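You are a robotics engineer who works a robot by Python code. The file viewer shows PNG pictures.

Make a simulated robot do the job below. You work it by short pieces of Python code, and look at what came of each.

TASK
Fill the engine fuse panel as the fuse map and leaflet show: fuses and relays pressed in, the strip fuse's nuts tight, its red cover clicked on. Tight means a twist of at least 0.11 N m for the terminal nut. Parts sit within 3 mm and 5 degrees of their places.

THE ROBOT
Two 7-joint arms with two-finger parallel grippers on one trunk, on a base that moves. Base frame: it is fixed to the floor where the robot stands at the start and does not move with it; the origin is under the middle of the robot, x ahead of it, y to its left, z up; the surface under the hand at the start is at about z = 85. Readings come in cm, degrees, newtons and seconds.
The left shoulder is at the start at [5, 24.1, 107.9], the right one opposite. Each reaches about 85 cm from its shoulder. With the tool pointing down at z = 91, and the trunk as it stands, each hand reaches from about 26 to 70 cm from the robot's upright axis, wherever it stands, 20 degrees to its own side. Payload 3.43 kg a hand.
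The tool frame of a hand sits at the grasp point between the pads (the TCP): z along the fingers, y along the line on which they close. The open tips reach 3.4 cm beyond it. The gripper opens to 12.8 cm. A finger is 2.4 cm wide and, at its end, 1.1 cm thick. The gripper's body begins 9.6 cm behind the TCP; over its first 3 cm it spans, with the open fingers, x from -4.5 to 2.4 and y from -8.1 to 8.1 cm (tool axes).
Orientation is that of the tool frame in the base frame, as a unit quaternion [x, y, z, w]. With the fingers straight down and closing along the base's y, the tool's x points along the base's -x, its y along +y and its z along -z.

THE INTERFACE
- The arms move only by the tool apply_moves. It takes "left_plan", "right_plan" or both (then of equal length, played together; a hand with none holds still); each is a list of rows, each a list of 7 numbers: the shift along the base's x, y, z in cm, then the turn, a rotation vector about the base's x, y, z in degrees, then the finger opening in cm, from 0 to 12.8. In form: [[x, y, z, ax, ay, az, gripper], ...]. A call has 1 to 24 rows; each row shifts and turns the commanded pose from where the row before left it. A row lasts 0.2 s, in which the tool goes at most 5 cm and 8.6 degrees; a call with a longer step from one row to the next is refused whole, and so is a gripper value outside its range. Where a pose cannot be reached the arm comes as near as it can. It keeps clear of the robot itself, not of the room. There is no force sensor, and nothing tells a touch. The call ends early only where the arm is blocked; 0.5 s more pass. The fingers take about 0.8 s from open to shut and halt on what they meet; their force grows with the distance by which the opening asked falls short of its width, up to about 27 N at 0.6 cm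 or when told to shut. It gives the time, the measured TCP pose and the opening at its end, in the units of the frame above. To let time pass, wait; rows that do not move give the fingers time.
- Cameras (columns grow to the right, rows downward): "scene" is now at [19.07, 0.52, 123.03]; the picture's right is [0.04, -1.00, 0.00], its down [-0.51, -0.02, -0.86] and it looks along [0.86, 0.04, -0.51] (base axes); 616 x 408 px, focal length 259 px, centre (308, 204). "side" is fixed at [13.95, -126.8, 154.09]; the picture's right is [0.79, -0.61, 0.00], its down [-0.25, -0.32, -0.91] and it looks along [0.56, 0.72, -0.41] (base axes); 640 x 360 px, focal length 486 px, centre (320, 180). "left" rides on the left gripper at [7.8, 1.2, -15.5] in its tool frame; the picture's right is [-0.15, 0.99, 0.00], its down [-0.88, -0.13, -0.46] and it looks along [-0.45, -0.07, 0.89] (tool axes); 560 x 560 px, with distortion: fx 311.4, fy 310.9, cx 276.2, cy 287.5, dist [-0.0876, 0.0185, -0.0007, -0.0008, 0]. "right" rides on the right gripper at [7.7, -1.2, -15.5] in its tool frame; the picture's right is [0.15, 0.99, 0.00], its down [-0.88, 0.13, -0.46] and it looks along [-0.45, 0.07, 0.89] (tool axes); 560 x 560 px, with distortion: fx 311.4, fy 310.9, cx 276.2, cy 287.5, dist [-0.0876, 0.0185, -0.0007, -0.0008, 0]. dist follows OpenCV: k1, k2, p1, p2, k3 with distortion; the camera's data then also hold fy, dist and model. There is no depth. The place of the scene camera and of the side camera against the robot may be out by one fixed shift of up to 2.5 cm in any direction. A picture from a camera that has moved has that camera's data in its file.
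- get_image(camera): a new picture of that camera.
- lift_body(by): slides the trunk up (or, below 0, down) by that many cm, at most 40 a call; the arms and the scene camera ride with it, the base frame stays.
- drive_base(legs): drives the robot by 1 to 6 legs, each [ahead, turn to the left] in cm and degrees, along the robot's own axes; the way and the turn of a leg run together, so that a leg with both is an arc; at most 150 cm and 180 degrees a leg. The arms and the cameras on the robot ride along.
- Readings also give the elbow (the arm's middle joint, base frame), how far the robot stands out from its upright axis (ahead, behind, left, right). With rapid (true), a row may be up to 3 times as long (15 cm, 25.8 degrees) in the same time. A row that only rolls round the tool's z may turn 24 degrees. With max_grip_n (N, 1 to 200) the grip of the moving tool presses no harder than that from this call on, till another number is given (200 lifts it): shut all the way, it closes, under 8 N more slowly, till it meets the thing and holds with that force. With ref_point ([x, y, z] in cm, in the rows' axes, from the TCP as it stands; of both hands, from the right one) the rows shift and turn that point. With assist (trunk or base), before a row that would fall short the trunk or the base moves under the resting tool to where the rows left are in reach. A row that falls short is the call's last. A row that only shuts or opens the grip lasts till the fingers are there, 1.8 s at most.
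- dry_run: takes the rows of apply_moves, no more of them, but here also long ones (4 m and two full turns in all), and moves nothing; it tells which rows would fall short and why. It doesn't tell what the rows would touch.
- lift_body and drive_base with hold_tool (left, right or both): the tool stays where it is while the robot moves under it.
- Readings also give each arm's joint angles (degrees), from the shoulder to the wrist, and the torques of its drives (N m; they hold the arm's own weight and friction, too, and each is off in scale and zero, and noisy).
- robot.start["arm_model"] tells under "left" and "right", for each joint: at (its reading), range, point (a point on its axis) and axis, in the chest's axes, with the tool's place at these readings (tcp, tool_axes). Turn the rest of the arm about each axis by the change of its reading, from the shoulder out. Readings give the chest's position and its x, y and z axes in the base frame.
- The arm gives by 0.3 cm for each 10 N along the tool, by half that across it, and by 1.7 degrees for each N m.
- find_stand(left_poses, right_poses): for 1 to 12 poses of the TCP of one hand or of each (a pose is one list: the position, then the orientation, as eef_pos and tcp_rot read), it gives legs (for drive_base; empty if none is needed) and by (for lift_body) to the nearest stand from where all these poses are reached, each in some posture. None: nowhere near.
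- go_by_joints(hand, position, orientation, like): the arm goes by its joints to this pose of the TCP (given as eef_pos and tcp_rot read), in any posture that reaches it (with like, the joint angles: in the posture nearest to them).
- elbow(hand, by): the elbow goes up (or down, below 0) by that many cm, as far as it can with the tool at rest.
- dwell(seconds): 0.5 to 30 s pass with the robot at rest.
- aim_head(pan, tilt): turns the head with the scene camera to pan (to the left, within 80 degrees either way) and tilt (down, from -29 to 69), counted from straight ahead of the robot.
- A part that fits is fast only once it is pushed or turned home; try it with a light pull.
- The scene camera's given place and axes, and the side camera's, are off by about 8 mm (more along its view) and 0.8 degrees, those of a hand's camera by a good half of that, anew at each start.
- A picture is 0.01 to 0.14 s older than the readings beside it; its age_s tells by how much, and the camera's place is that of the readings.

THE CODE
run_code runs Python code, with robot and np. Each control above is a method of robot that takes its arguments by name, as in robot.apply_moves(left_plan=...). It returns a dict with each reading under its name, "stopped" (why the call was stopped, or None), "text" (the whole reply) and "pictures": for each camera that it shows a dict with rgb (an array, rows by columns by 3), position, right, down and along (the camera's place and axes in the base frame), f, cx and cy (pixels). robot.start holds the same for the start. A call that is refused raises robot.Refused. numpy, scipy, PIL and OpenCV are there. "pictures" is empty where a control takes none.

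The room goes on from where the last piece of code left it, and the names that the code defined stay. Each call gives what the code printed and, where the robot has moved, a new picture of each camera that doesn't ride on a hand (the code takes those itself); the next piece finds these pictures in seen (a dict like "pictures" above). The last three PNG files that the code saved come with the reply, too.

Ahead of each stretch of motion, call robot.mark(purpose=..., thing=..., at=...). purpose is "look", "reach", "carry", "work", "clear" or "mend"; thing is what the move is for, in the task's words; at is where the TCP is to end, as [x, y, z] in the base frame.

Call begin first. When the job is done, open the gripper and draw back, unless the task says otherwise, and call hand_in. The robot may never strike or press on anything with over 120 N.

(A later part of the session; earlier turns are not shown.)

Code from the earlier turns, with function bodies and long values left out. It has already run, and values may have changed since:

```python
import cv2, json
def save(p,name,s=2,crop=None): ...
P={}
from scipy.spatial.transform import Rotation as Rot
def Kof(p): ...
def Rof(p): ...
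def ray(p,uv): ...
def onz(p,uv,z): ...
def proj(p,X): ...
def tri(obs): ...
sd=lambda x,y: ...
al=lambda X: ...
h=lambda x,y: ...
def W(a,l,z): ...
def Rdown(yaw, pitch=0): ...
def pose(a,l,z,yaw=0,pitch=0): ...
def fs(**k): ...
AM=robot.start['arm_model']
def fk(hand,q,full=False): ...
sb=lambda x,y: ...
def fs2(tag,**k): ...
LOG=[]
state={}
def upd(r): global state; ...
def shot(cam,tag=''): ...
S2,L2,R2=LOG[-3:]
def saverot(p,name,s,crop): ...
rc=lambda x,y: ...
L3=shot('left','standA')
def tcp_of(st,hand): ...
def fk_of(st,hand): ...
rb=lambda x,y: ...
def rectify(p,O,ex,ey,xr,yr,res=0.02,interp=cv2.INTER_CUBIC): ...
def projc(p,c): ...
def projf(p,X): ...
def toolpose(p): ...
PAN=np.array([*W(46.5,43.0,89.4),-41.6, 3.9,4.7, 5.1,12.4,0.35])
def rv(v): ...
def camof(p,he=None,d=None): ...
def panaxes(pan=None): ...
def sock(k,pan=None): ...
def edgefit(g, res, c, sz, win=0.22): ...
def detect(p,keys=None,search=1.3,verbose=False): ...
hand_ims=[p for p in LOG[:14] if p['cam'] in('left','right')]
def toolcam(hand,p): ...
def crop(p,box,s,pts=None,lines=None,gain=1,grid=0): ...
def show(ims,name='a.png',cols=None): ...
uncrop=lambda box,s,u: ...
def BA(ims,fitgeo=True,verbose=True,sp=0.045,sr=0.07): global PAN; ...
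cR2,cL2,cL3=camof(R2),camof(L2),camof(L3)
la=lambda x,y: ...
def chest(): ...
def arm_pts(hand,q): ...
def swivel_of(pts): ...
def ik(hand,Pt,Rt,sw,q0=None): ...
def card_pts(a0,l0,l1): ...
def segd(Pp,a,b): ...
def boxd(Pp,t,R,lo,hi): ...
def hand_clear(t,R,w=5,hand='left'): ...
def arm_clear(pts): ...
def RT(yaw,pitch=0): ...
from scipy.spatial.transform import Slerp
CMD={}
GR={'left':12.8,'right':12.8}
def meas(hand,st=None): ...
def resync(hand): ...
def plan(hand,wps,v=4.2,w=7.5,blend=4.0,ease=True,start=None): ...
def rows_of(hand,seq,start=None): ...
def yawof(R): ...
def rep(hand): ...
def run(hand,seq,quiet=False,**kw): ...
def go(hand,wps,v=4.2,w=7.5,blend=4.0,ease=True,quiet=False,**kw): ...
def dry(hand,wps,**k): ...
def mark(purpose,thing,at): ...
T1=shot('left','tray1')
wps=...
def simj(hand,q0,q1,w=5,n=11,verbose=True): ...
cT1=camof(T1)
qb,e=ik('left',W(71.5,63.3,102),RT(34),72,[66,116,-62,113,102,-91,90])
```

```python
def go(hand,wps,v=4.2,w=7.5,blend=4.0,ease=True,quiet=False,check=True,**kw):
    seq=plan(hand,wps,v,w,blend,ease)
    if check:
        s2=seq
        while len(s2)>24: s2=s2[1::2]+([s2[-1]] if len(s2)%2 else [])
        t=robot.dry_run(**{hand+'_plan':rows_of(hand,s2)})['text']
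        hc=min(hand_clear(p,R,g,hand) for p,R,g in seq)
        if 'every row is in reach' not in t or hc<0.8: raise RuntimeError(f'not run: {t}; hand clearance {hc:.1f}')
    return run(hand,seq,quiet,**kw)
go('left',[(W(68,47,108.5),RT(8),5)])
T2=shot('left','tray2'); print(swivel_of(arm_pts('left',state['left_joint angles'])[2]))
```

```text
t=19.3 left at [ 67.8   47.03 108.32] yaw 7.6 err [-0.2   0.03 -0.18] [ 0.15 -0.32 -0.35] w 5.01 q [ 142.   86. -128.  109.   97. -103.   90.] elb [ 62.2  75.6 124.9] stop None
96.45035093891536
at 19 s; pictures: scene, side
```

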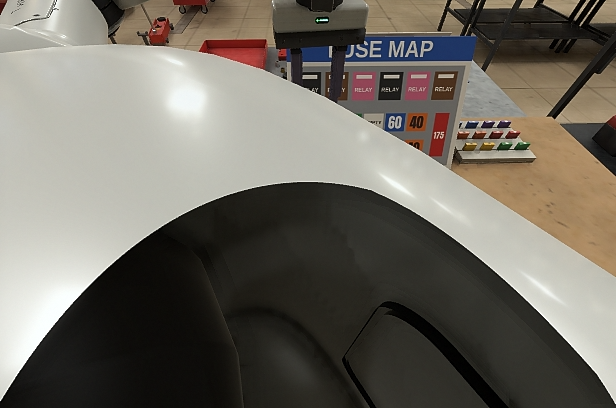

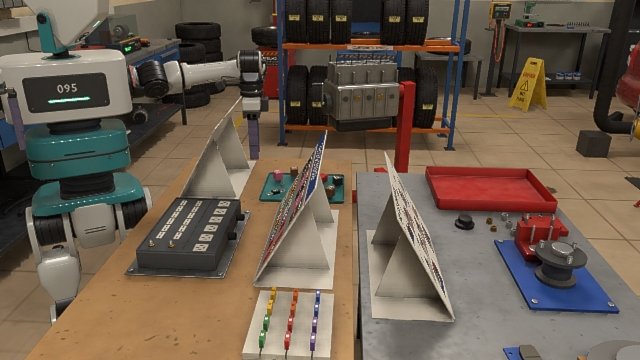

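```python
def jac(hand,q):
    P_,R,pts,axs=arm_pts(hand,q)
    return P_,R,pts,np.vstack([np.cross(axs,P_-pts).T,axs.T])
def simik(hand,seq,q0=None,Wt=None,sub=3):
    q=np.array(state[hand+'_joint angles'] if q0 is None else q0,float); rng=np.array(AM[hand]['range']); out=[]
    Wi=np.ones(7) if Wt is None else 1/np.array(Wt,float)
    pp,Rp=arm_pts(hand,q)[:2]
    for Pt,Rt,g in seq:
        dr=Rot.from_matrix(Rt@Rp.T).as_rotvec()
        for s in range(1,sub+1):
            P1=pp+(Pt-pp)*s/sub;R1=Rot.from_rotvec(dr*s/sub).as_matrix()@Rp
            for it in range(4):
                P_,R,pts,J=jac(hand,q); e=np.concatenate([P1-P_,Rot.from_matrix(R1@R.T).as_rotvec()*50]); J=J*np.array([1,1,1,50,50,50])[:,None]
                w=Wi.copy()
                for _ in range(3):
                    dq=np.degrees(w*(J.T@np.linalg.solve(J@(w[:,None]*J.T)+0.5*np.eye(6),e)))
                    bad=((q+dq>rng[:,1])|(q+dq<rng[:,0]))&(w>0)
                    if not bad.any(): break
                    w[bad]=0
                q=q+dq
        pp,Rp=Pt,Rt; out.append(q.copy())
    return np.array(out)
def stq(p): return np.array(p['st'][p['cam']+'_joint angles'])
for A,B in((L3,T1),(T1,T2)):
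    a,b=arm_pts('left',stq(A)),arm_pts('left',stq(B))
    seq=plan('left',[(b[0],b[1],5)],start=(a[0],a[1],5))
    print('true',stq(B))
    for Wt in (None,[4,4,2,2,1,1,1]):
        print('   ',simik('left',seq,stq(A),Wt)[-1])
```

```text
true [ 169.5   75.1 -131.   115.8  123.  -115.3   92.8]
    [ 169.16   75.18 -130.59  115.8   122.96 -115.4    92.87]
    [ 169.16   75.18 -130.59  115.8   122.96 -115.4    92.87]
true [ 142.3   86.3 -127.6  109.4   97.4 -102.9   90.4]
    [ 154.1    85.48 -140.24  109.4    98.18 -101.71   90.23]
    [ 158.1    85.06 -144.62  109.4    98.54 -101.16   90.15]
at 19 s; pictures: none, as the robot has not moved
```

```python
def simrep(hand,wps,q0=None,start=None,step=1,**k):
    seq=plan(hand,wps,start=start,**k); Q=simik(hand,seq,q0)
    for (p,R,g),q in list(zip(seq,Q))[::-1][::step][::-1]:
        pts=arm_pts(hand,q)[2]; print(al(p),'%.0f'%yawof(R),np.round(q),np.round(al(pts[3]),1),'clear %.1f %.1f'%(hand_clear(p,R,g,hand),arm_clear(pts)))
    return Q[-1],seq[-1]
simrep('left',[(W(71.5,63.3,102),RT(34),5)])
simj('left',state['left_joint angles'],qb)
print()
q1,e1=simrep('left',[(W(71.5,63.3,89),RT(34),5)],q0=qb,start=(W(71.5,63.3,102),RT(34),5))
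print()
q2,e2=simrep('left',[(W(71.5,63.3,101),RT(34),5),(W(66,42,102),RT(15),5),(W(48.6,18.7,99),RT(0),5)],q0=q1,start=e1)
```

```text
[ 68.35  48.63 107.85] 11 [ 143.   90. -127.  110.   95. -105.   91.] [ 61.5  76.8 123.5] clear 10.1 6.3
[ 69.05  51.89 106.55] 16 [ 144.   98. -125.  111.   91. -109.   92.] [ 60.2  78.9 120.2] clear 9.1 2.8
[ 69.75  55.15 105.25] 21 [ 144.  105. -123.  112.   86. -113.   92.] [ 58.6  80.6 117.3] clear 7.9 -0.6
[ 70.45  58.41 103.95] 26 [ 141.  111. -118.  112.   82. -115.   91.] [ 56.8  82.2 115.2] clear 6.9 -3.2
[ 71.15  61.67 102.65] 31 [ 136.  115. -113.  112.   80. -115.   89.] [ 54.9  83.8 114.1] clear 6.1 -4.4
[ 71.5  63.3 102. ] 34 [ 135.  118. -112.  111.   78. -115.   88.] [ 54.   84.4 113.3] clear 5.9 -4.8
0.0 [ 67.78  46.98 108.35] tilt 0 yaw 8 elb [ 62.    75.62 125.06] clear 10.1 7.5
0.1 [ 67.18  47.36 106.03] tilt 4 yaw 9 elb [ 61.61  76.62 123.52] clear 8.8 6.3
0.2 [ 66.8   48.21 104.03] tilt 7 yaw 12 elb [ 60.93  77.91 122.39] clear 7.6 5.0
0.3 [ 66.67  49.49 102.36] tilt 10 yaw 14 elb [ 60.03  79.4  121.74] clear 6.4 4.1
0.4 [ 66.78  51.14 101.06] tilt 11 yaw 18 elb [ 58.95  80.99 121.63] clear 5.4 3.6
0.5 [ 67.13  53.09 100.16] tilt 12 yaw 21 elb [ 57.77  82.55 122.09] clear 4.8 3.7
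0.6 [67.69 55.25 99.68] tilt 11 yaw 25 elb [ 56.55  83.97 123.12] clear 4.5 4.6
0.7 [68.43 57.52 99.67] tilt 10 yaw 28 elb [ 55.36  85.13 124.7 ] clear 4.5 6.1
0.8 [ 69.32  59.73 100.14] tilt 7 yaw 31 elb [ 54.25  85.9  126.76] clear 4.8 8.2
0.9 [ 70.32  61.73 101.05] tilt 4 yaw 33 elb [ 53.29  86.2  129.2 ] clear 5.4 10.7
1.0 [ 71.4   63.33 102.37] tilt 0 yaw 34 elb [ 52.52  85.95 131.93] clear 6.1 13.5

[ 71.5   63.3  100.38] 34 [ 53. 119. -67. 111. 102. -74.  88.] [ 53.   85.7 131.6] clear 4.8 13.0
[71.5  63.3  97.12] 34 [ 52. 117. -72. 111. 100. -69.  89.] [ 53.7  85.2 131.1] clear 3.9 11.4
[71.5  63.3  93.88] 34 [ 51. 115. -76. 110.  98. -64.  90.] [ 54.7  84.6 130.4] clear 3.9 9.8
[71.5  63.3  90.62] 34 [ 49. 112. -80. 109.  95. -59.  91.] [ 55.7  83.8 129.5] clear 3.9 8.4
[71.5 63.3 89. ] 34 [ 49. 110. -82. 108.  94. -57.  91.] [ 56.3  83.4 129. ] clear 4.0 7.8

[71.5  63.3  91.06] 34 [ 49. 112. -79. 109.  96. -60.  91.] [ 55.6  83.9 129.7] clear 3.9 8.6
[71.5  63.3  95.17] 34 [ 51. 116. -74. 111.  99. -66.  90.] [ 54.3  84.9 130.7] clear 3.9 10.4
[71.39 62.88 99.22] 34 [ 53. 118. -68. 112. 101. -73.  89.] [ 53.4  85.4 131.3] clear 4.1 12.4
[ 70.54  59.6  101.17] 31 [ 52. 114. -62. 113. 101. -78.  92.] [ 54.7  84.5 130.5] clear 4.5 11.9
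[ 69.52  55.62 101.36] 27 [ 51. 108. -57. 114.  99. -82.  96.] [ 57.   82.7 128.7] clear 4.1 10.2
[ 68.49  51.64 101.55] 24 [ 51. 100. -52. 114.  96. -87. 100.] [ 59.3  80.2 126.3] clear 4.0 8.2
[ 67.46  47.66 101.73] 20 [ 52.  91. -48. 113.  92. -94. 102.] [ 61.4  77.  123.4] clear 4.9 6.2
[ 66.31  43.71 101.87] 16 [  55.   81.  -47.  111.   88. -100.  104.] [ 63.   73.2 120.6] clear 5.1 4.1
[ 64.47  40.05 101.72] 14 [  57.   73.  -47.  110.   85. -104.  106.] [ 63.8  69.3 118.4] clear 5.2 2.5
[ 62.07  36.73 101.32] 12 [  59.   66.  -49.  109.   82. -106.  110.] [ 64.1  65.6 116.9] clear 7.0 1.4
[ 59.62  33.46 100.9 ] 9 [  61.   58.  -51.  108.   80. -108.  112.] [ 63.9  61.9 115.7] clear 9.7 0.4
[ 57.17  30.18 100.48] 7 [  63.   51.  -53.  105.   78. -109.  114.] [ 63.3  58.1 114.8] clear 12.6 -0.3
[ 54.72  26.9  100.06] 5 [  65.   44.  -55.  102.   75. -109.  115.] [ 62.3  54.4 114.2] clear 15.6 -1.0
[52.27 23.62 99.63] 3 [  67.   37.  -57.   97.   73. -109.  115.] [ 60.9  50.9 113.9] clear 18.9 -1.6
[49.82 20.34 99.21] 1 [  69.   30.  -60.   91.   71. -109.  114.] [ 59.2  47.5 113.9] clear 22.3 -1.7
[48.6 18.7 99. ] 0 [  70.   27.  -61.   88.   70. -108.  113.] [ 58.1  45.9 114. ] clear 24.0 -1.1
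at 19 s; pictures: none, as the robot has not moved
```

```python
def goj(hand,Pt,Rt,like,minclear=2.0):
    m=simj(hand,state[hand+'_joint angles'],like,GR[hand],21,False)
    if min(m[:2])<minclear: raise RuntimeError(f'not run: clearance {m}')
    r=upd(robot.go_by_joints(hand=hand,position=[float(v) for v in Pt],orientation=[float(v) for v in Rot.from_matrix(Rt).as_quat()],like=[float(v) for v in like]))
    CMD[hand]=(np.array(Pt,float),Rt); print('like',np.round(like),'min clear',m); rep(hand); return r
r=goj('left',W(71.5,63.3,102),RT(34),qb); print(r['text'][:300])
T3=shot('left','tray3'); save(T3,'left.png',2)
```

```text
like [ 53. 120. -64. 111. 104. -78.  88.] min clear [ 4.42  3.56 99.62]
t=22.7 left at [ 71.5   63.23 102.04] yaw 33.8 err [ 0.   -0.07  0.04] [-0.04 -0.13 -0.15] w 5.01 q [ 52. 120. -64. 111. 104. -76.  88.] elb [ 52.4  85.9 132.1] stop None
clock: 22.7
left_eef_pos: [95.43, -0.19, 102.07]
left_tcp_rot: [0.068, 0.998, -0.001, 0.001]
left_width: 5.01
left_joint angles: [52.1, 119.7, -63.8, 111.1, 104.1, -76.5, 87.8]
left_joint torques: [0.3, 6.19, 5.29, -2.39, 0.11, -0.18, -0.17]
left_elbow: [96.22, 29.38, 132.12]
right_eef_pos: [18.99,
at 23 s; pictures: scene, side, left.png
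```

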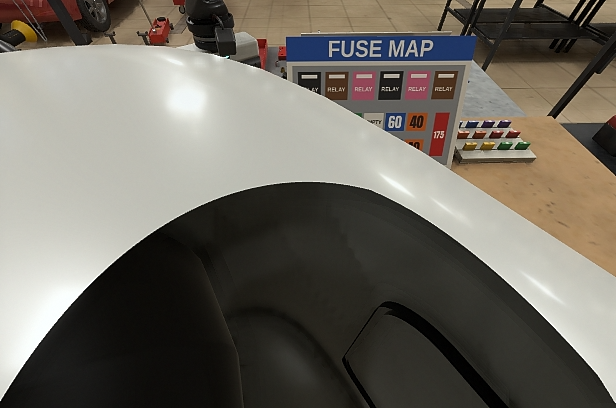

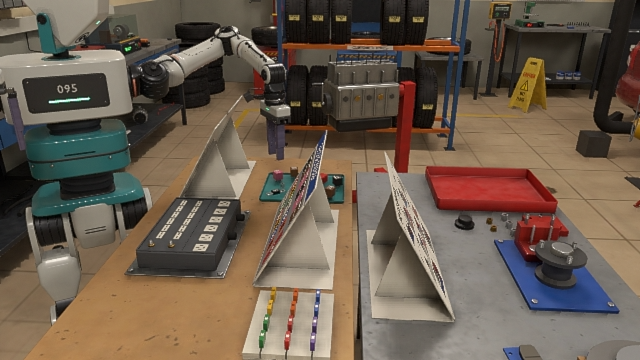

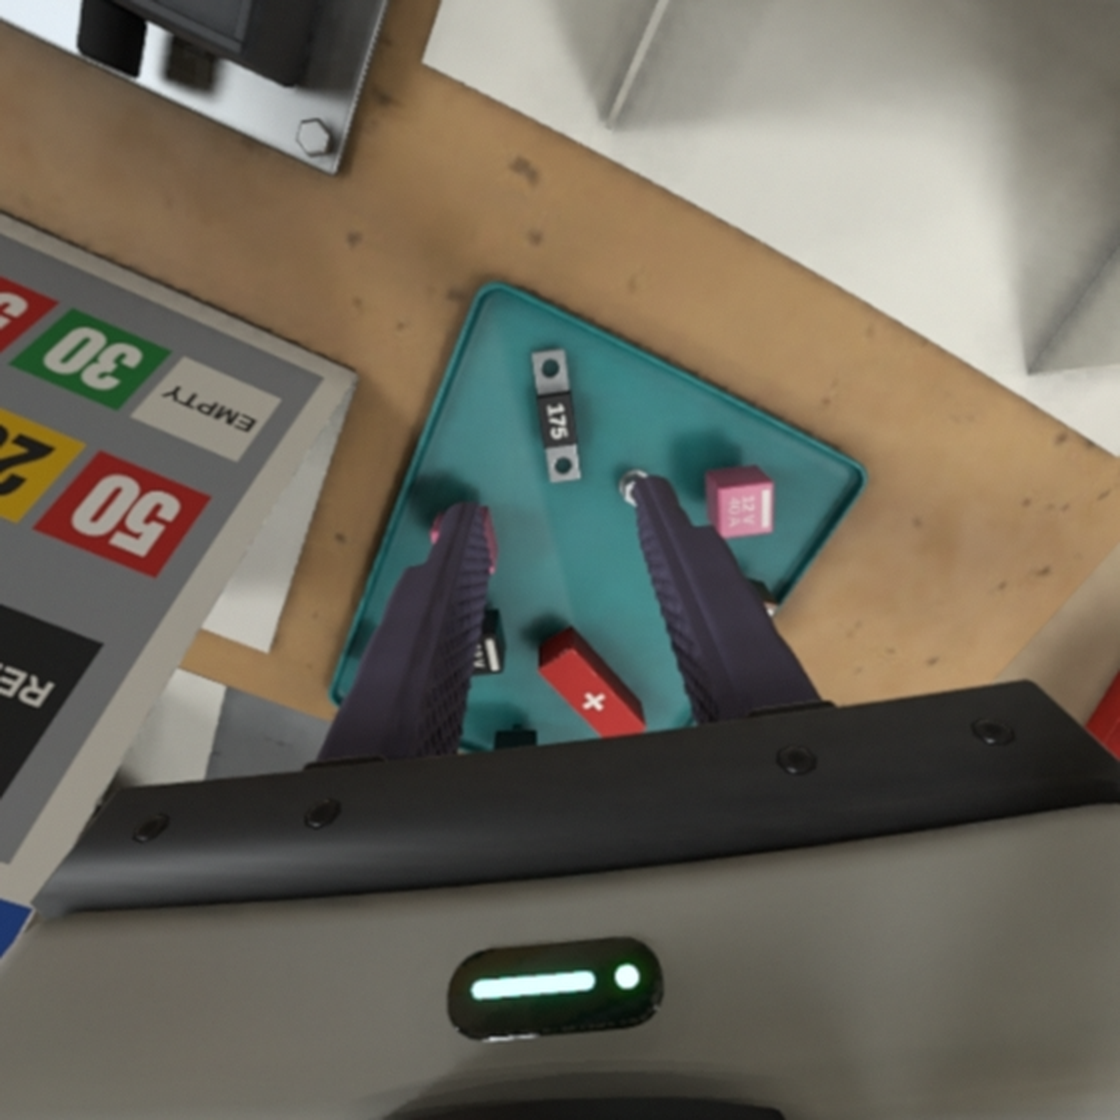

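```python
detect(T2,search=.5); print(len(T2['obs'])); hand_ims.append(T2); BA(hand_ims,verbose=False)
def axes(yaw):
    t=np.radians(yaw-41.6); return np.array([np.cos(t),np.sin(t),0]),np.array([-np.sin(t),np.cos(t),0])
def ortho(p,C,half,yaw=0,res=0.02,gain=1,cross=True):
    q=camof(p) if p.get('cam') in('left','right') else p; a,l=axes(yaw); hx,hy=half if hasattr(half,'__len__') else (half,half)
    im=rectify(q,C,-l,-a,(-hx,hx),(-hy,hy),res)
    if gain!=1: im=(255*(im/255.)**(1/gain)).astype(np.uint8)
    if cross:
        H,Wd=im.shape[:2]
        for k in range(-int(hx),int(hx)+1):
            for j in range(-int(hy),int(hy)+1):
                cv2.circle(im,(int(round((hx+k)/res)),int(round((hy+j)/res))),2 if k==j==0 else 1,(255,255,0) if k or j else (255,0,0),-1)
    return im
def blob(p,C,r,dark=True,ch=None,yaw=0):
    # centroid of a dark/bright spot near C (radius r cm) -> pixel
    q=camof(p); a,l=axes(yaw); res=0.02; C=np.array(C,float)
    for it in range(4):
        im=rectify(q,C,-l,-a,(-r,r),(-r,r),res).astype(float); g=im.min(2) if ch is None else im[...,ch]
        yy,xx=np.mgrid[:g.shape[0],:g.shape[1]]*res-r; m=xx**2+yy**2<r*r
        if dark: g=-g
        lo,hi=np.percentile(g[m],[15,97]); w=np.clip((g-lo)/(hi-lo)-.35,0,.3)*m
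        C=C-l*(w*xx).sum()/w.sum()-a*(w*yy).sum()/w.sum()
    return projf(q,C)
ims=[ortho(p,W(71,63.1,85.7),(3,4.5),33,0.0167) for p in (R2,T1,T2,T3)]
show(ims)
save(T2,'b.png',2)
```

```text
10
HE L [ 0.14 -0.33 -0.17 -0.33 -0.29  0.19] sd [0.04 0.03 0.05 0.05 0.05 0.05]
HE R [ 0.07  0.64  0.52  0.06  0.13 -0.09] sd [0.03 0.03 0.05 0.05 0.05 0.06]
PAN [46.33 43.3  90.23] [-41.31   3.85   4.6    5.    12.2    0.3 ] sd [0.03 0.03 0.06 0.05 0.   0.   0.   0.01 0.  ]
at 23 s; pictures: a.png, b.png
```

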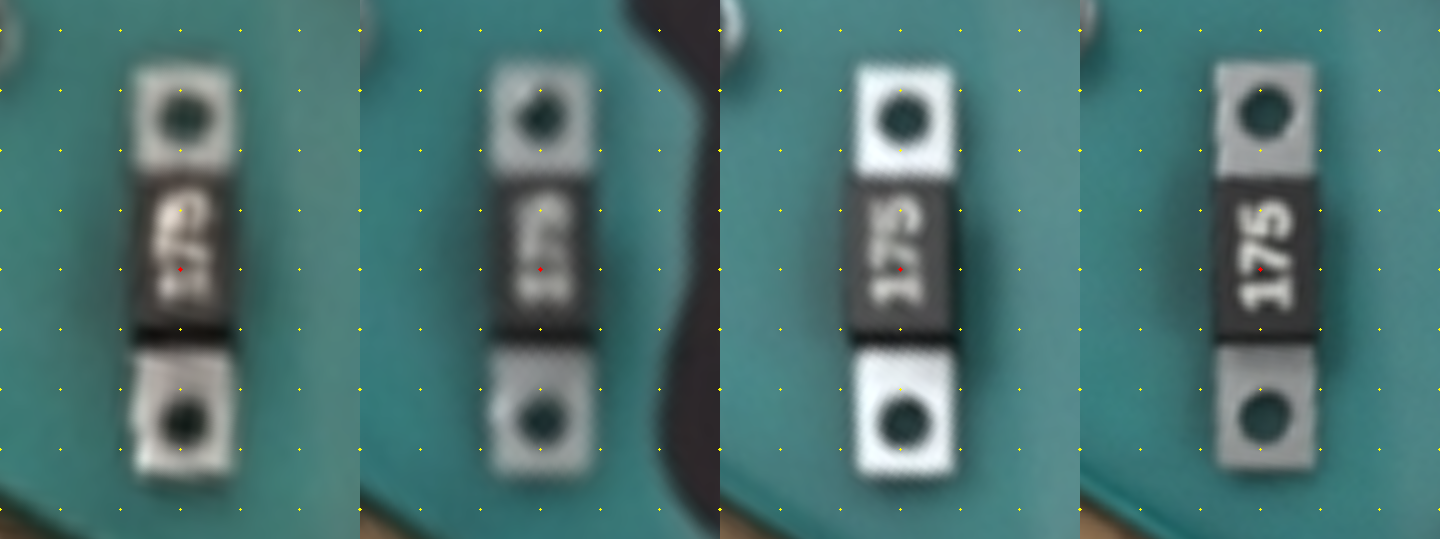

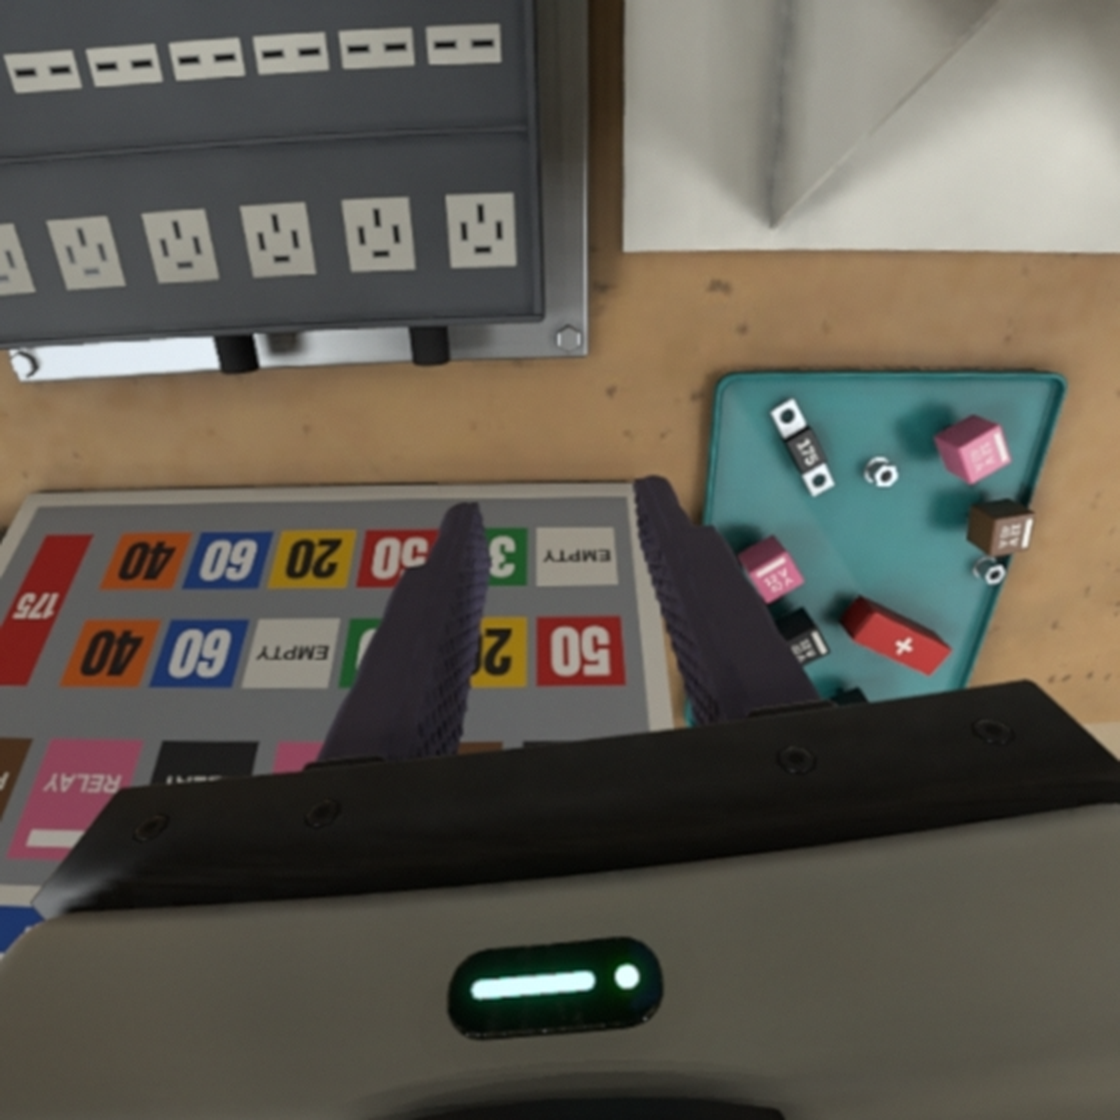

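```python
a33,l33=axes(33); C0=W(71,63.1,85.7)-l33*.07
H=[]
for s in(-1,1):
    obs=[(camof(p),blob(p,C0+s*2.55*a33,0.72)) for p in (R2,T1,T2,T3)]
    X,e=tri(obs); H.append(X); print(al(X),e)
print(np.linalg.norm(H[1]-H[0]))
def sweep(ps,C,half,zs,yaw=0,res=0.03):
    # photo-consistency over height
    out=[]
    for z in zs:
        g=[cv2.GaussianBlur(ortho(p,np.array([C[0],C[1],z]),half,yaw,res,cross=False).astype(np.float32).mean(2),(0,0),2) for p in ps]
        g=[(x-x.mean())/x.std() for x in g]; out.append(np.mean([(g[i]*g[j]).mean() for i in range(len(g)) for j in range(i)]))
    i=int(np.argmax(out)); return round(float(zs[i]),2),round(float(out[i]),3)
print('175 top',sweep([R2,T1,T2,T3],C0,(0.55,0.95),np.arange(85.5,87,.05),33))
X=onz(camof(T3),(262,84),85.2); print('bench',al(X),sweep([R2,T1,T2,T3],X,1.0,np.arange(84.5,86,.05)))
X=onz(camof(T3),(177,120),85.2); print('bench',al(X),sweep([R2,T1,T2,T3],X,1.0,np.arange(84.5,86,.05)))
O,pa,pl=panaxes(); SC=O+pa*2.3-pl*24.9
ims=[ortho(p,SC+[0,0,0.2],(2.5,4.5),0.3,0.02) for p in (LOG[2],LOG[6],R2,L3,T1)]
show(ims)
```

```text
[68.98 61.71 85.54] [0.1, 0.1, 0.3, 0.3]
[73.27 64.49 85.5 ] [0.1, 0.1, 0.3, 0.4]
5.113656663075198
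175 top (86.15, 0.891)
bench [61.5  56.91 85.2 ] (84.8, 0.283)
bench [67.56 50.85 85.2 ] (84.65, 0.953)
at 23 s; pictures: a.png
```

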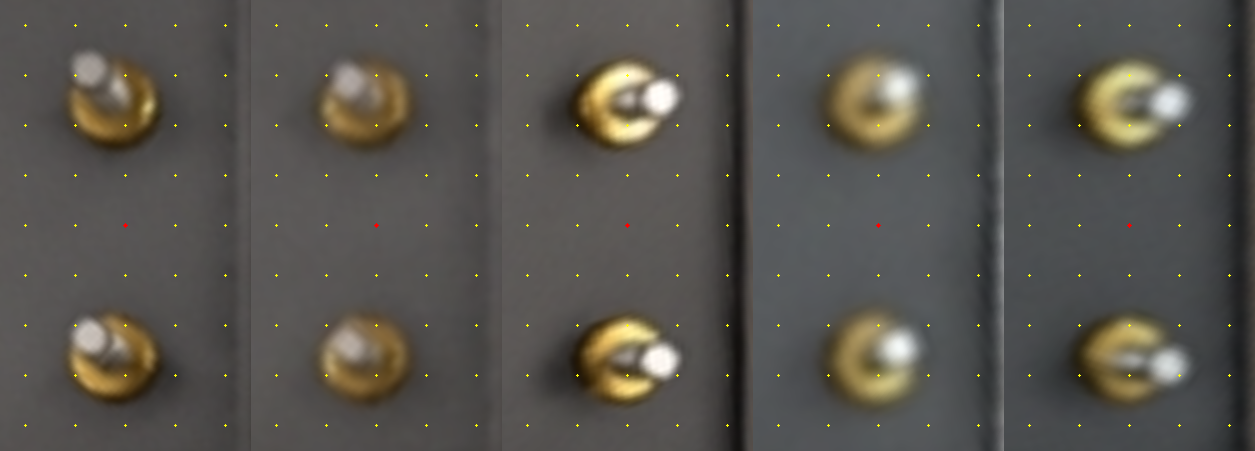

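```python
def unortho(p,C,half,yaw,res,uv):
    q=camof(p) if p.get('cam') in('left','right') else p; a,l=axes(yaw); hx,hy=half if hasattr(half,'__len__') else (half,half)
    return projf(q,np.array(C)-l*(uv[0]*res-hx)-a*(uv[1]*res-hy))
def pf(X): O,a,l=panaxes(); return np.array([(X-O)@a,(X-O)@l,X[2]-O[2]])
ps=(LOG[2],LOG[6],R2,L3,T1)
for n,uvs in dict(top_far=[(89,68),(348,81),(660,97),(899,87),(1169,102)],top_near=[(89,336),(348,344),(660,360),(899,347),(1168,366)],seat_far=[(113,103),(364,103),(623,103),(876,103),(1128,103)],seat_near=[(113,358),(364,358),(623,359),(876,358),(1128,359)]).items():
    X,e=tri([(camof(p),unortho(p,SC+[0,0,.2],(2.5,4.5),.3,.02,(u-251*i,v))) for i,(p,(u,v)) in enumerate(zip(ps,uvs))]); print(n,al(X),pf(X),e)
for uv in [(262,84),(177,120),(268,118),(316,142)]:
    X=onz(camof(T3),uv,84.9); print('bench',al(X),sweep([R2,T2,T3],X,0.8,np.arange(84,86,.05)))
show([crop(T3,(255,165,305,250),10),crop(T2,(375,190,450,255),10),crop(P['side'],(255,170,300,205),14)],'a.png')
```

```text
top_far [51.15 18.62 91.86] [  4.69 -24.71   1.63] [0.0, 0.1, 0.1, 0.2, 0.2]
top_near [46.06 18.6  91.86] [ -0.4  -24.7    1.63] [0.1, 0.1, 0.1, 0.2, 0.1]
seat_far [51.15 18.59 90.62] [  4.69 -24.73   0.39] [0.4, 0.2, 0.3, 0.3, 0.3]
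seat_near [46.06 18.57 90.63] [ -0.39 -24.73   0.4 ] [0.3, 0.2, 0.3, 0.2, 0.2]
bench [61.48 56.88 84.9 ] (84.6, 0.698)
bench [67.59 50.77 84.9 ] (84.65, 0.968)
bench [63.84 58.57 84.9 ] (84.5, 0.27)
bench [63.76 63.67 84.9 ] (84.8, 0.115)
at 23 s; pictures: none, as the robot has not moved
```

```python
show([crop(T3,(255,165,305,250),8),crop(T2,(375,190,450,255),8),crop(LOG[2],(180,230,310,330),6)],'d.png')
print('ok')
```

```text
ok
at 23 s; pictures: none, as the robot has not moved
```

View /workdir/runs/start0/d.png

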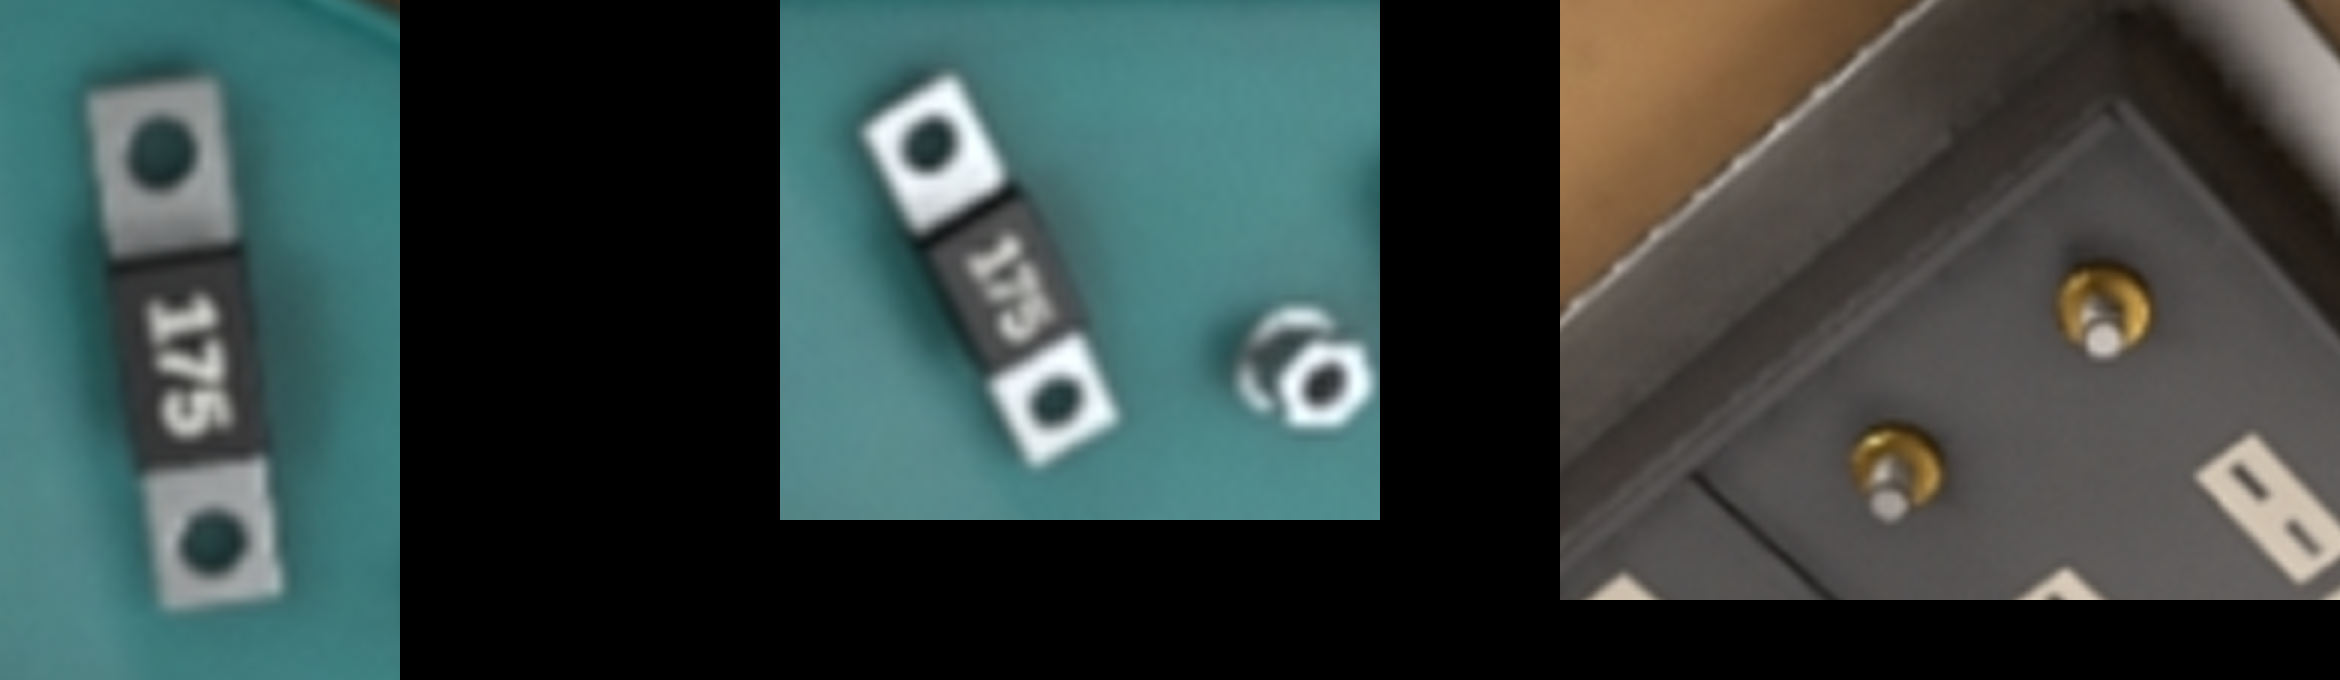

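```python
Cs=(H[0]+H[1])/2; d=al(H[1]-H[0]); ys=np.degrees(np.arctan2(d[1],d[0])); print(al(Cs),ys)
G=np.array([Cs[0],Cs[1],88.8])
go('left',[(G+[0,0,4],RT(ys),2.9),(G,None,None,1.6)])
p=shot('left','strip pregrasp'); q=camof(p)
def fingerlines(p,w=None):
    q=toolcam(p['cam'],p); w=(w or p['st'][p['cam']+'_width'])/2
    return [projf(q,[[1.2,sg*w,1.5],[1.2,sg*w,3.4],[-1.2,sg*w,3.4],[-1.2,sg*w,1.5]]) for sg in(-1,1)]
show([crop(p,(215,195,345,335),6,pts=projf(q,H),lines=fingerlines(p))])
```

```text
[71.12 63.1  85.52] 33.01493858494189
t=24.3 left at [71.05 63.07 88.8 ] yaw 33.2 err [-0.07 -0.03  0.  ] [-0.02 -0.01  0.2 ] w 2.92 q [ 46. 110. -80. 109.  94. -55.  92.] elb [ 56.3  83.3 129. ] stop None
at 24 s; pictures: scene, side, a.png
```

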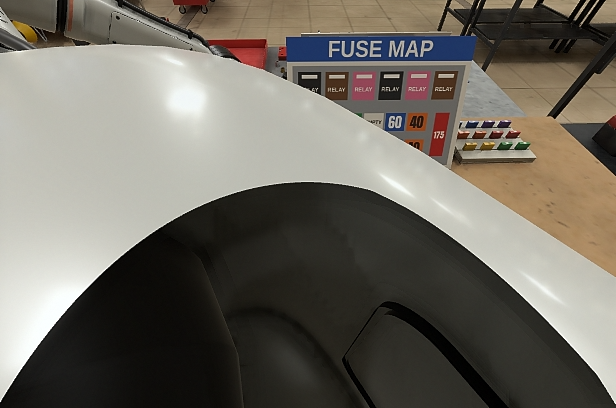

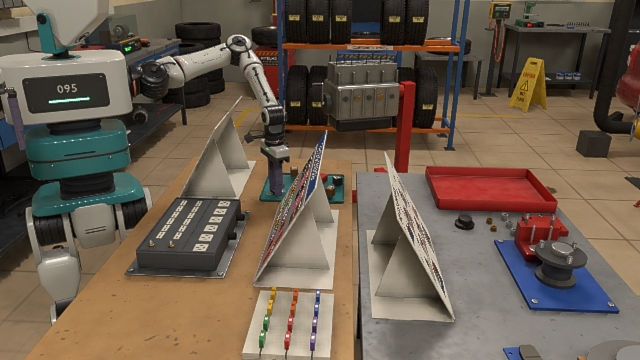

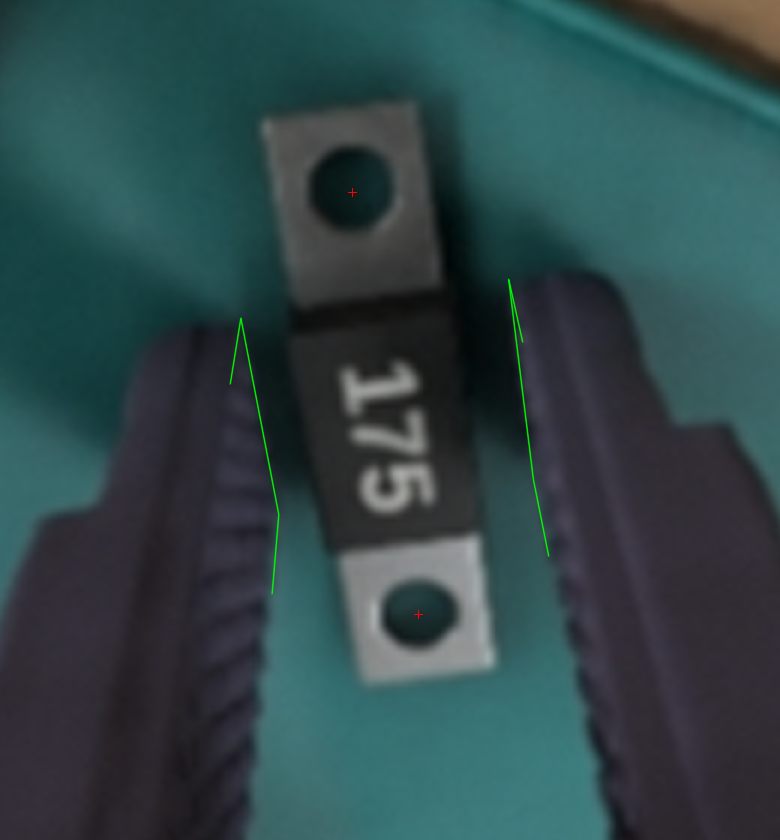

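```python
PG=p
def grip(hand,w,n=None,rows=1):
    kw={'max_grip_n':n} if n else {}
    r=upd(robot.apply_moves(**{hand+'_plan':[[0,0,0,0,0,0,w]]*rows},**kw)); GR[hand]=w
    print('grip',state[hand+'_width'],'t',state['clock'],r['stopped']); return r
grip('left',0,16)
STUD=[O+pa*a_-pl*24.71 for a_ in(-0.4,4.7)]; SC=(STUD[0]+STUD[1])/2; PY=PAN[3]+41.6
mark('carry','strip fuse',SC+[0,0,3.7])
go('left',[(G+[0,0,14],None,0)])
p=shot('left','strip lifted'); PL=p
show([crop(PG,(215,195,345,335),5),crop(p,(215,195,345,335),5)])
for sw in(55,65):
    qs,e=ik('left',SC+[0,0,9],RT(PY),sw,[106,25,-124,87,108,-65,114]);print(qs,e)
    simj('left',state['left_joint angles'],qs,2)
```

```text
grip 1.75 t 25.2 None
t=26.8 left at [ 71.11  63.07 102.72] yaw 33.2 err [-0.01 -0.03 -0.08] [-0.01  0.    0.21] w 1.71 q [ 51. 120. -62. 112. 105. -78.  88.] elb [ 52.2  85.8 132.3] stop None
[ 115.11   23.45 -127.8    87.36  116.49  -66.23  110.62] 2.842170943040401e-14
0.0 [ 71.08  63.15 102.89] tilt 0 yaw 33 elb [ 52.38  85.93 132.47] clear 6.3 14.1
0.1 [69.47 57.48 99.12] tilt 9 yaw 32 elb [ 55.66  84.3  128.43] clear 4.5 9.8
0.2 [67.25 51.38 96.49] tilt 16 yaw 29 elb [ 58.65  81.41 125.1 ] clear 3.0 6.9
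0.3 [64.49 45.3  94.92] tilt 21 yaw 26 elb [ 61.2   77.48 122.72] clear 3.7 5.4
0.4 [61.37 39.6  94.25] tilt 24 yaw 21 elb [ 63.15  72.79 121.45] clear 5.9 4.7
0.5 [58.11 34.53 94.25] tilt 25 yaw 17 elb [ 64.38  67.64 121.34] clear 7.8 4.7
0.6 [54.99 30.2  94.69] tilt 24 yaw 13 elb [ 64.74  62.35 122.36] clear 11.4 5.4
0.7 [52.28 26.6  95.4 ] tilt 21 yaw 8 elb [ 64.17  57.23 124.37] clear 15.1 6.9
0.8 [50.22 23.59 96.34] tilt 16 yaw 5 elb [ 62.61  52.55 127.19] clear 18.5 8.9
0.9 [48.98 20.99 97.55] tilt 9 yaw 2 elb [ 60.07  48.52 130.53] clear 21.5 11.4
1.0 [48.61 18.6  99.23] tilt nan yaw 0 elb [ 56.59  45.3  134.11] clear 24.1 14.2
[ 108.79   27.14 -117.76   87.36  108.35  -72.71  113.48] 2.842170943040401e-14
0.0 [ 71.08  63.15 102.89] tilt 0 yaw 33 elb [ 52.38  85.93 132.47] clear 6.3 14.1
0.1 [69.86 57.95 99.44] tilt 7 yaw 32 elb [ 55.56  84.34 128.65] clear 4.7 10.0
0.2 [68.09 52.3  96.92] tilt 13 yaw 30 elb [ 58.46  81.63 125.42] clear 3.3 7.1
0.3 [65.82 46.56 95.31] tilt 18 yaw 27 elb [ 60.94  77.96 123.  ] clear 3.5 5.6
0.4 [63.15 41.03 94.52] tilt 21 yaw 23 elb [ 62.89  73.55 121.52] clear 6.3 4.8
0.5 [60.25 35.92 94.39] tilt 22 yaw 19 elb [ 64.19  68.67 121.05] clear 7.5 4.5
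0.6 [57.3  31.38 94.76] tilt 21 yaw 14 elb [ 64.72  63.56 121.57] clear 10.8 4.9
0.7 [54.49 27.45 95.49] tilt 18 yaw 10 elb [ 64.42  58.51 123.01] clear 14.5 5.9
0.8 [52.02 24.09 96.48] tilt 14 yaw 6 elb [ 63.24  53.74 125.23] clear 18.0 7.5
0.9 [50.03 21.18 97.71] tilt 7 yaw 3 elb [ 61.16  49.46 128.02] clear 21.2 9.6
1.0 [48.61 18.6  99.23] tilt nan yaw 0 elb [ 58.21  45.85 131.15] clear 24.1 12.1
at 27 s; pictures: scene, side, a.png
```

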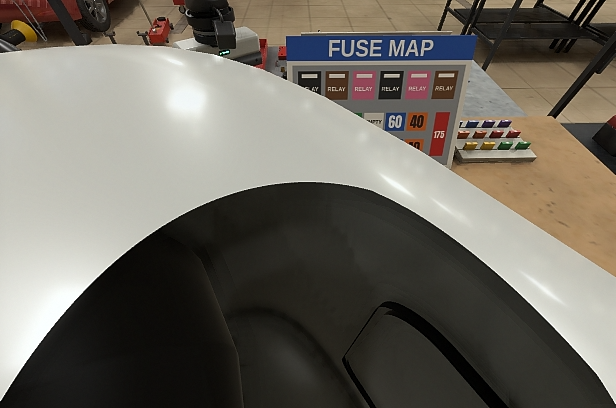

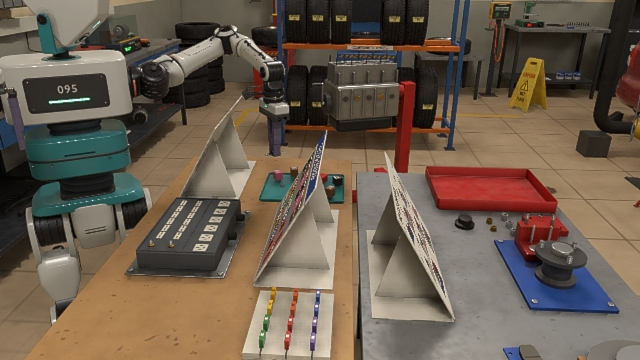

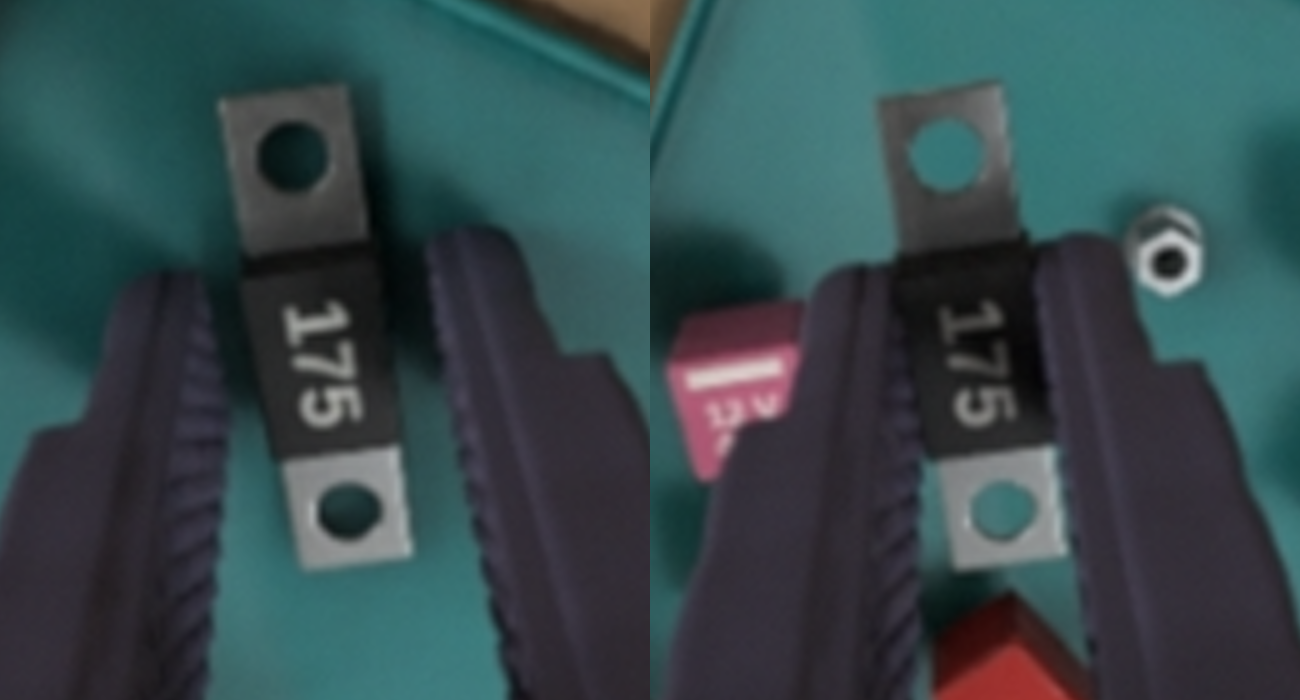

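```python
qs,e=ik('left',W(50,20,107),RT(PY),72,[106,25,-124,87,108,-65,114]);print(qs,e)
simj('left',state['left_joint angles'],qs,2)
simrep('left',[(SC+[0,0,7],RT(PY),0),(SC+[0,0,3.7],None,None)],q0=qs,start=(W(50,20,107),RT(PY),0));
```

```text
[ 112.83   31.98 -109.24   87.96  109.53  -84.39  111.91] 2.5772095568754594e-10
0.0 [ 71.08  63.15 102.89] tilt 0 yaw 33 elb [ 52.38  85.93 132.47] clear 6.3 14.1
0.1 [ 69.98  58.15 100.16] tilt 7 yaw 32 elb [ 55.37  84.51 128.76] clear 5.2 10.2
0.2 [68.46 52.74 98.36] tilt 13 yaw 30 elb [ 58.14  82.01 125.66] clear 4.3 7.3
0.3 [66.54 47.21 97.48] tilt 17 yaw 26 elb [ 60.58  78.59 123.38] clear 4.0 5.8
0.4 [64.29 41.84 97.43] tilt 20 yaw 22 elb [ 62.57  74.47 122.05] clear 6.2 5.2
0.5 [61.79 36.85 98.07] tilt 21 yaw 18 elb [ 63.97  69.88 121.74] clear 7.1 5.0
0.6 [59.18 32.37 99.25] tilt 20 yaw 13 elb [ 64.69  65.08 122.44] clear 10.2 5.5
0.7 [ 56.57  28.47 100.82] tilt 17 yaw 9 elb [ 64.62  60.34 124.06] clear 13.8 6.6
0.8 [ 54.1   25.14 102.67] tilt 13 yaw 6 elb [ 63.7   55.87 126.48] clear 17.1 8.3
0.9 [ 51.89  22.35 104.73] tilt 7 yaw 3 elb [ 61.91  51.87 129.49] clear 20.2 10.5
1.0 [ 50.  20. 107.] tilt nan yaw 0 elb [ 59.27  48.51 132.87] clear 23.4 12.9
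[ 49.77  19.77 105.38] 0 [ 111.   32. -110.   88.  108.  -83.  112.] [ 59.3  48.1 132.2] clear 23.3 12.5
[ 49.3   19.3  102.13] 0 [ 108.   30. -111.   88.  106.  -79.  114.] [ 59.2  47.2 130.9] clear 23.4 11.8
[48.84 18.84 98.88] 0 [ 105.   29. -113.   88.  104.  -76.  114.] [ 59.   46.3 129.4] clear 23.8 10.9
[48.61 18.6  95.59] 0 [ 102.   28. -114.   87.  102.  -72.  115.] [ 58.8  45.5 127.9] clear 24.1 9.8
[48.61 18.6  93.93] 0 [ 100.   28. -115.   86.  101.  -71.  115.] [ 58.8  45.2 127. ] clear 23.8 9.3
at 27 s; pictures: none, as the robot has not moved
```

```python
QS=qs.copy()
goj('left',W(50,20,107),RT(PY),QS)
go('left',[(SC+[0,0,5.6],RT(PY),0)])
p=shot('left','strip hover'); detect(p,search=.5); print(list(p['obs'])); hand_ims.append(p); BA(hand_ims,verbose=False); print(p['d'])
O,pa,pl=panaxes(); STUD=[O+pa*a_-pl*24.71 for a_ in(-0.4,4.7)]
q=camof(p)
save(p,'left.png',2)
show([crop(p,(215,185,345,335),7,pts=projf(q,[s+[0,0,1.63] for s in STUD]))])
```

```text
like [ 113.   32. -109.   88.  110.  -84.  112.] min clear [ 3.8   4.96 97.36]
t=30.4 left at [ 49.95  20.06 107.08] yaw 0.3 err [-0.05  0.06  0.08] [-0.18  0.17 -0.04] w 1.71 q [ 110.   33. -105.   89.  107.  -86.  113.] elb [ 59.9  48.7 131.7] stop None
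t=31.7 left at [48.61 18.71 95.86] yaw 0.2 err [0.01 0.11 0.02] [-0.19  0.17 -0.05] w 1.71 q [ 100.   30. -110.   88.  100.  -75.  116.] elb [ 59.3  46.1 126.9] stop None
['F2', 'F3', 'F4', 'F5', 'M2', 'M3', 'M4', 'M5']
HE L [ 0.16 -0.32 -0.18 -0.32 -0.31  0.17] sd [0.03 0.03 0.05 0.04 0.05 0.05]
HE R [ 0.07  0.64  0.51  0.06  0.12 -0.1 ] sd [0.03 0.03 0.05 0.05 0.05 0.06]
PAN [46.33 43.3  90.24] [-41.28   3.85   4.6    5.    12.2    0.3 ] sd [0.03 0.03 0.06 0.05 0.   0.   0.   0.01 0.  ]
[-0.04  0.05 -0.02 -0.01  0.01  0.01]
at 32 s; pictures: scene, side, left.png, a.png
```

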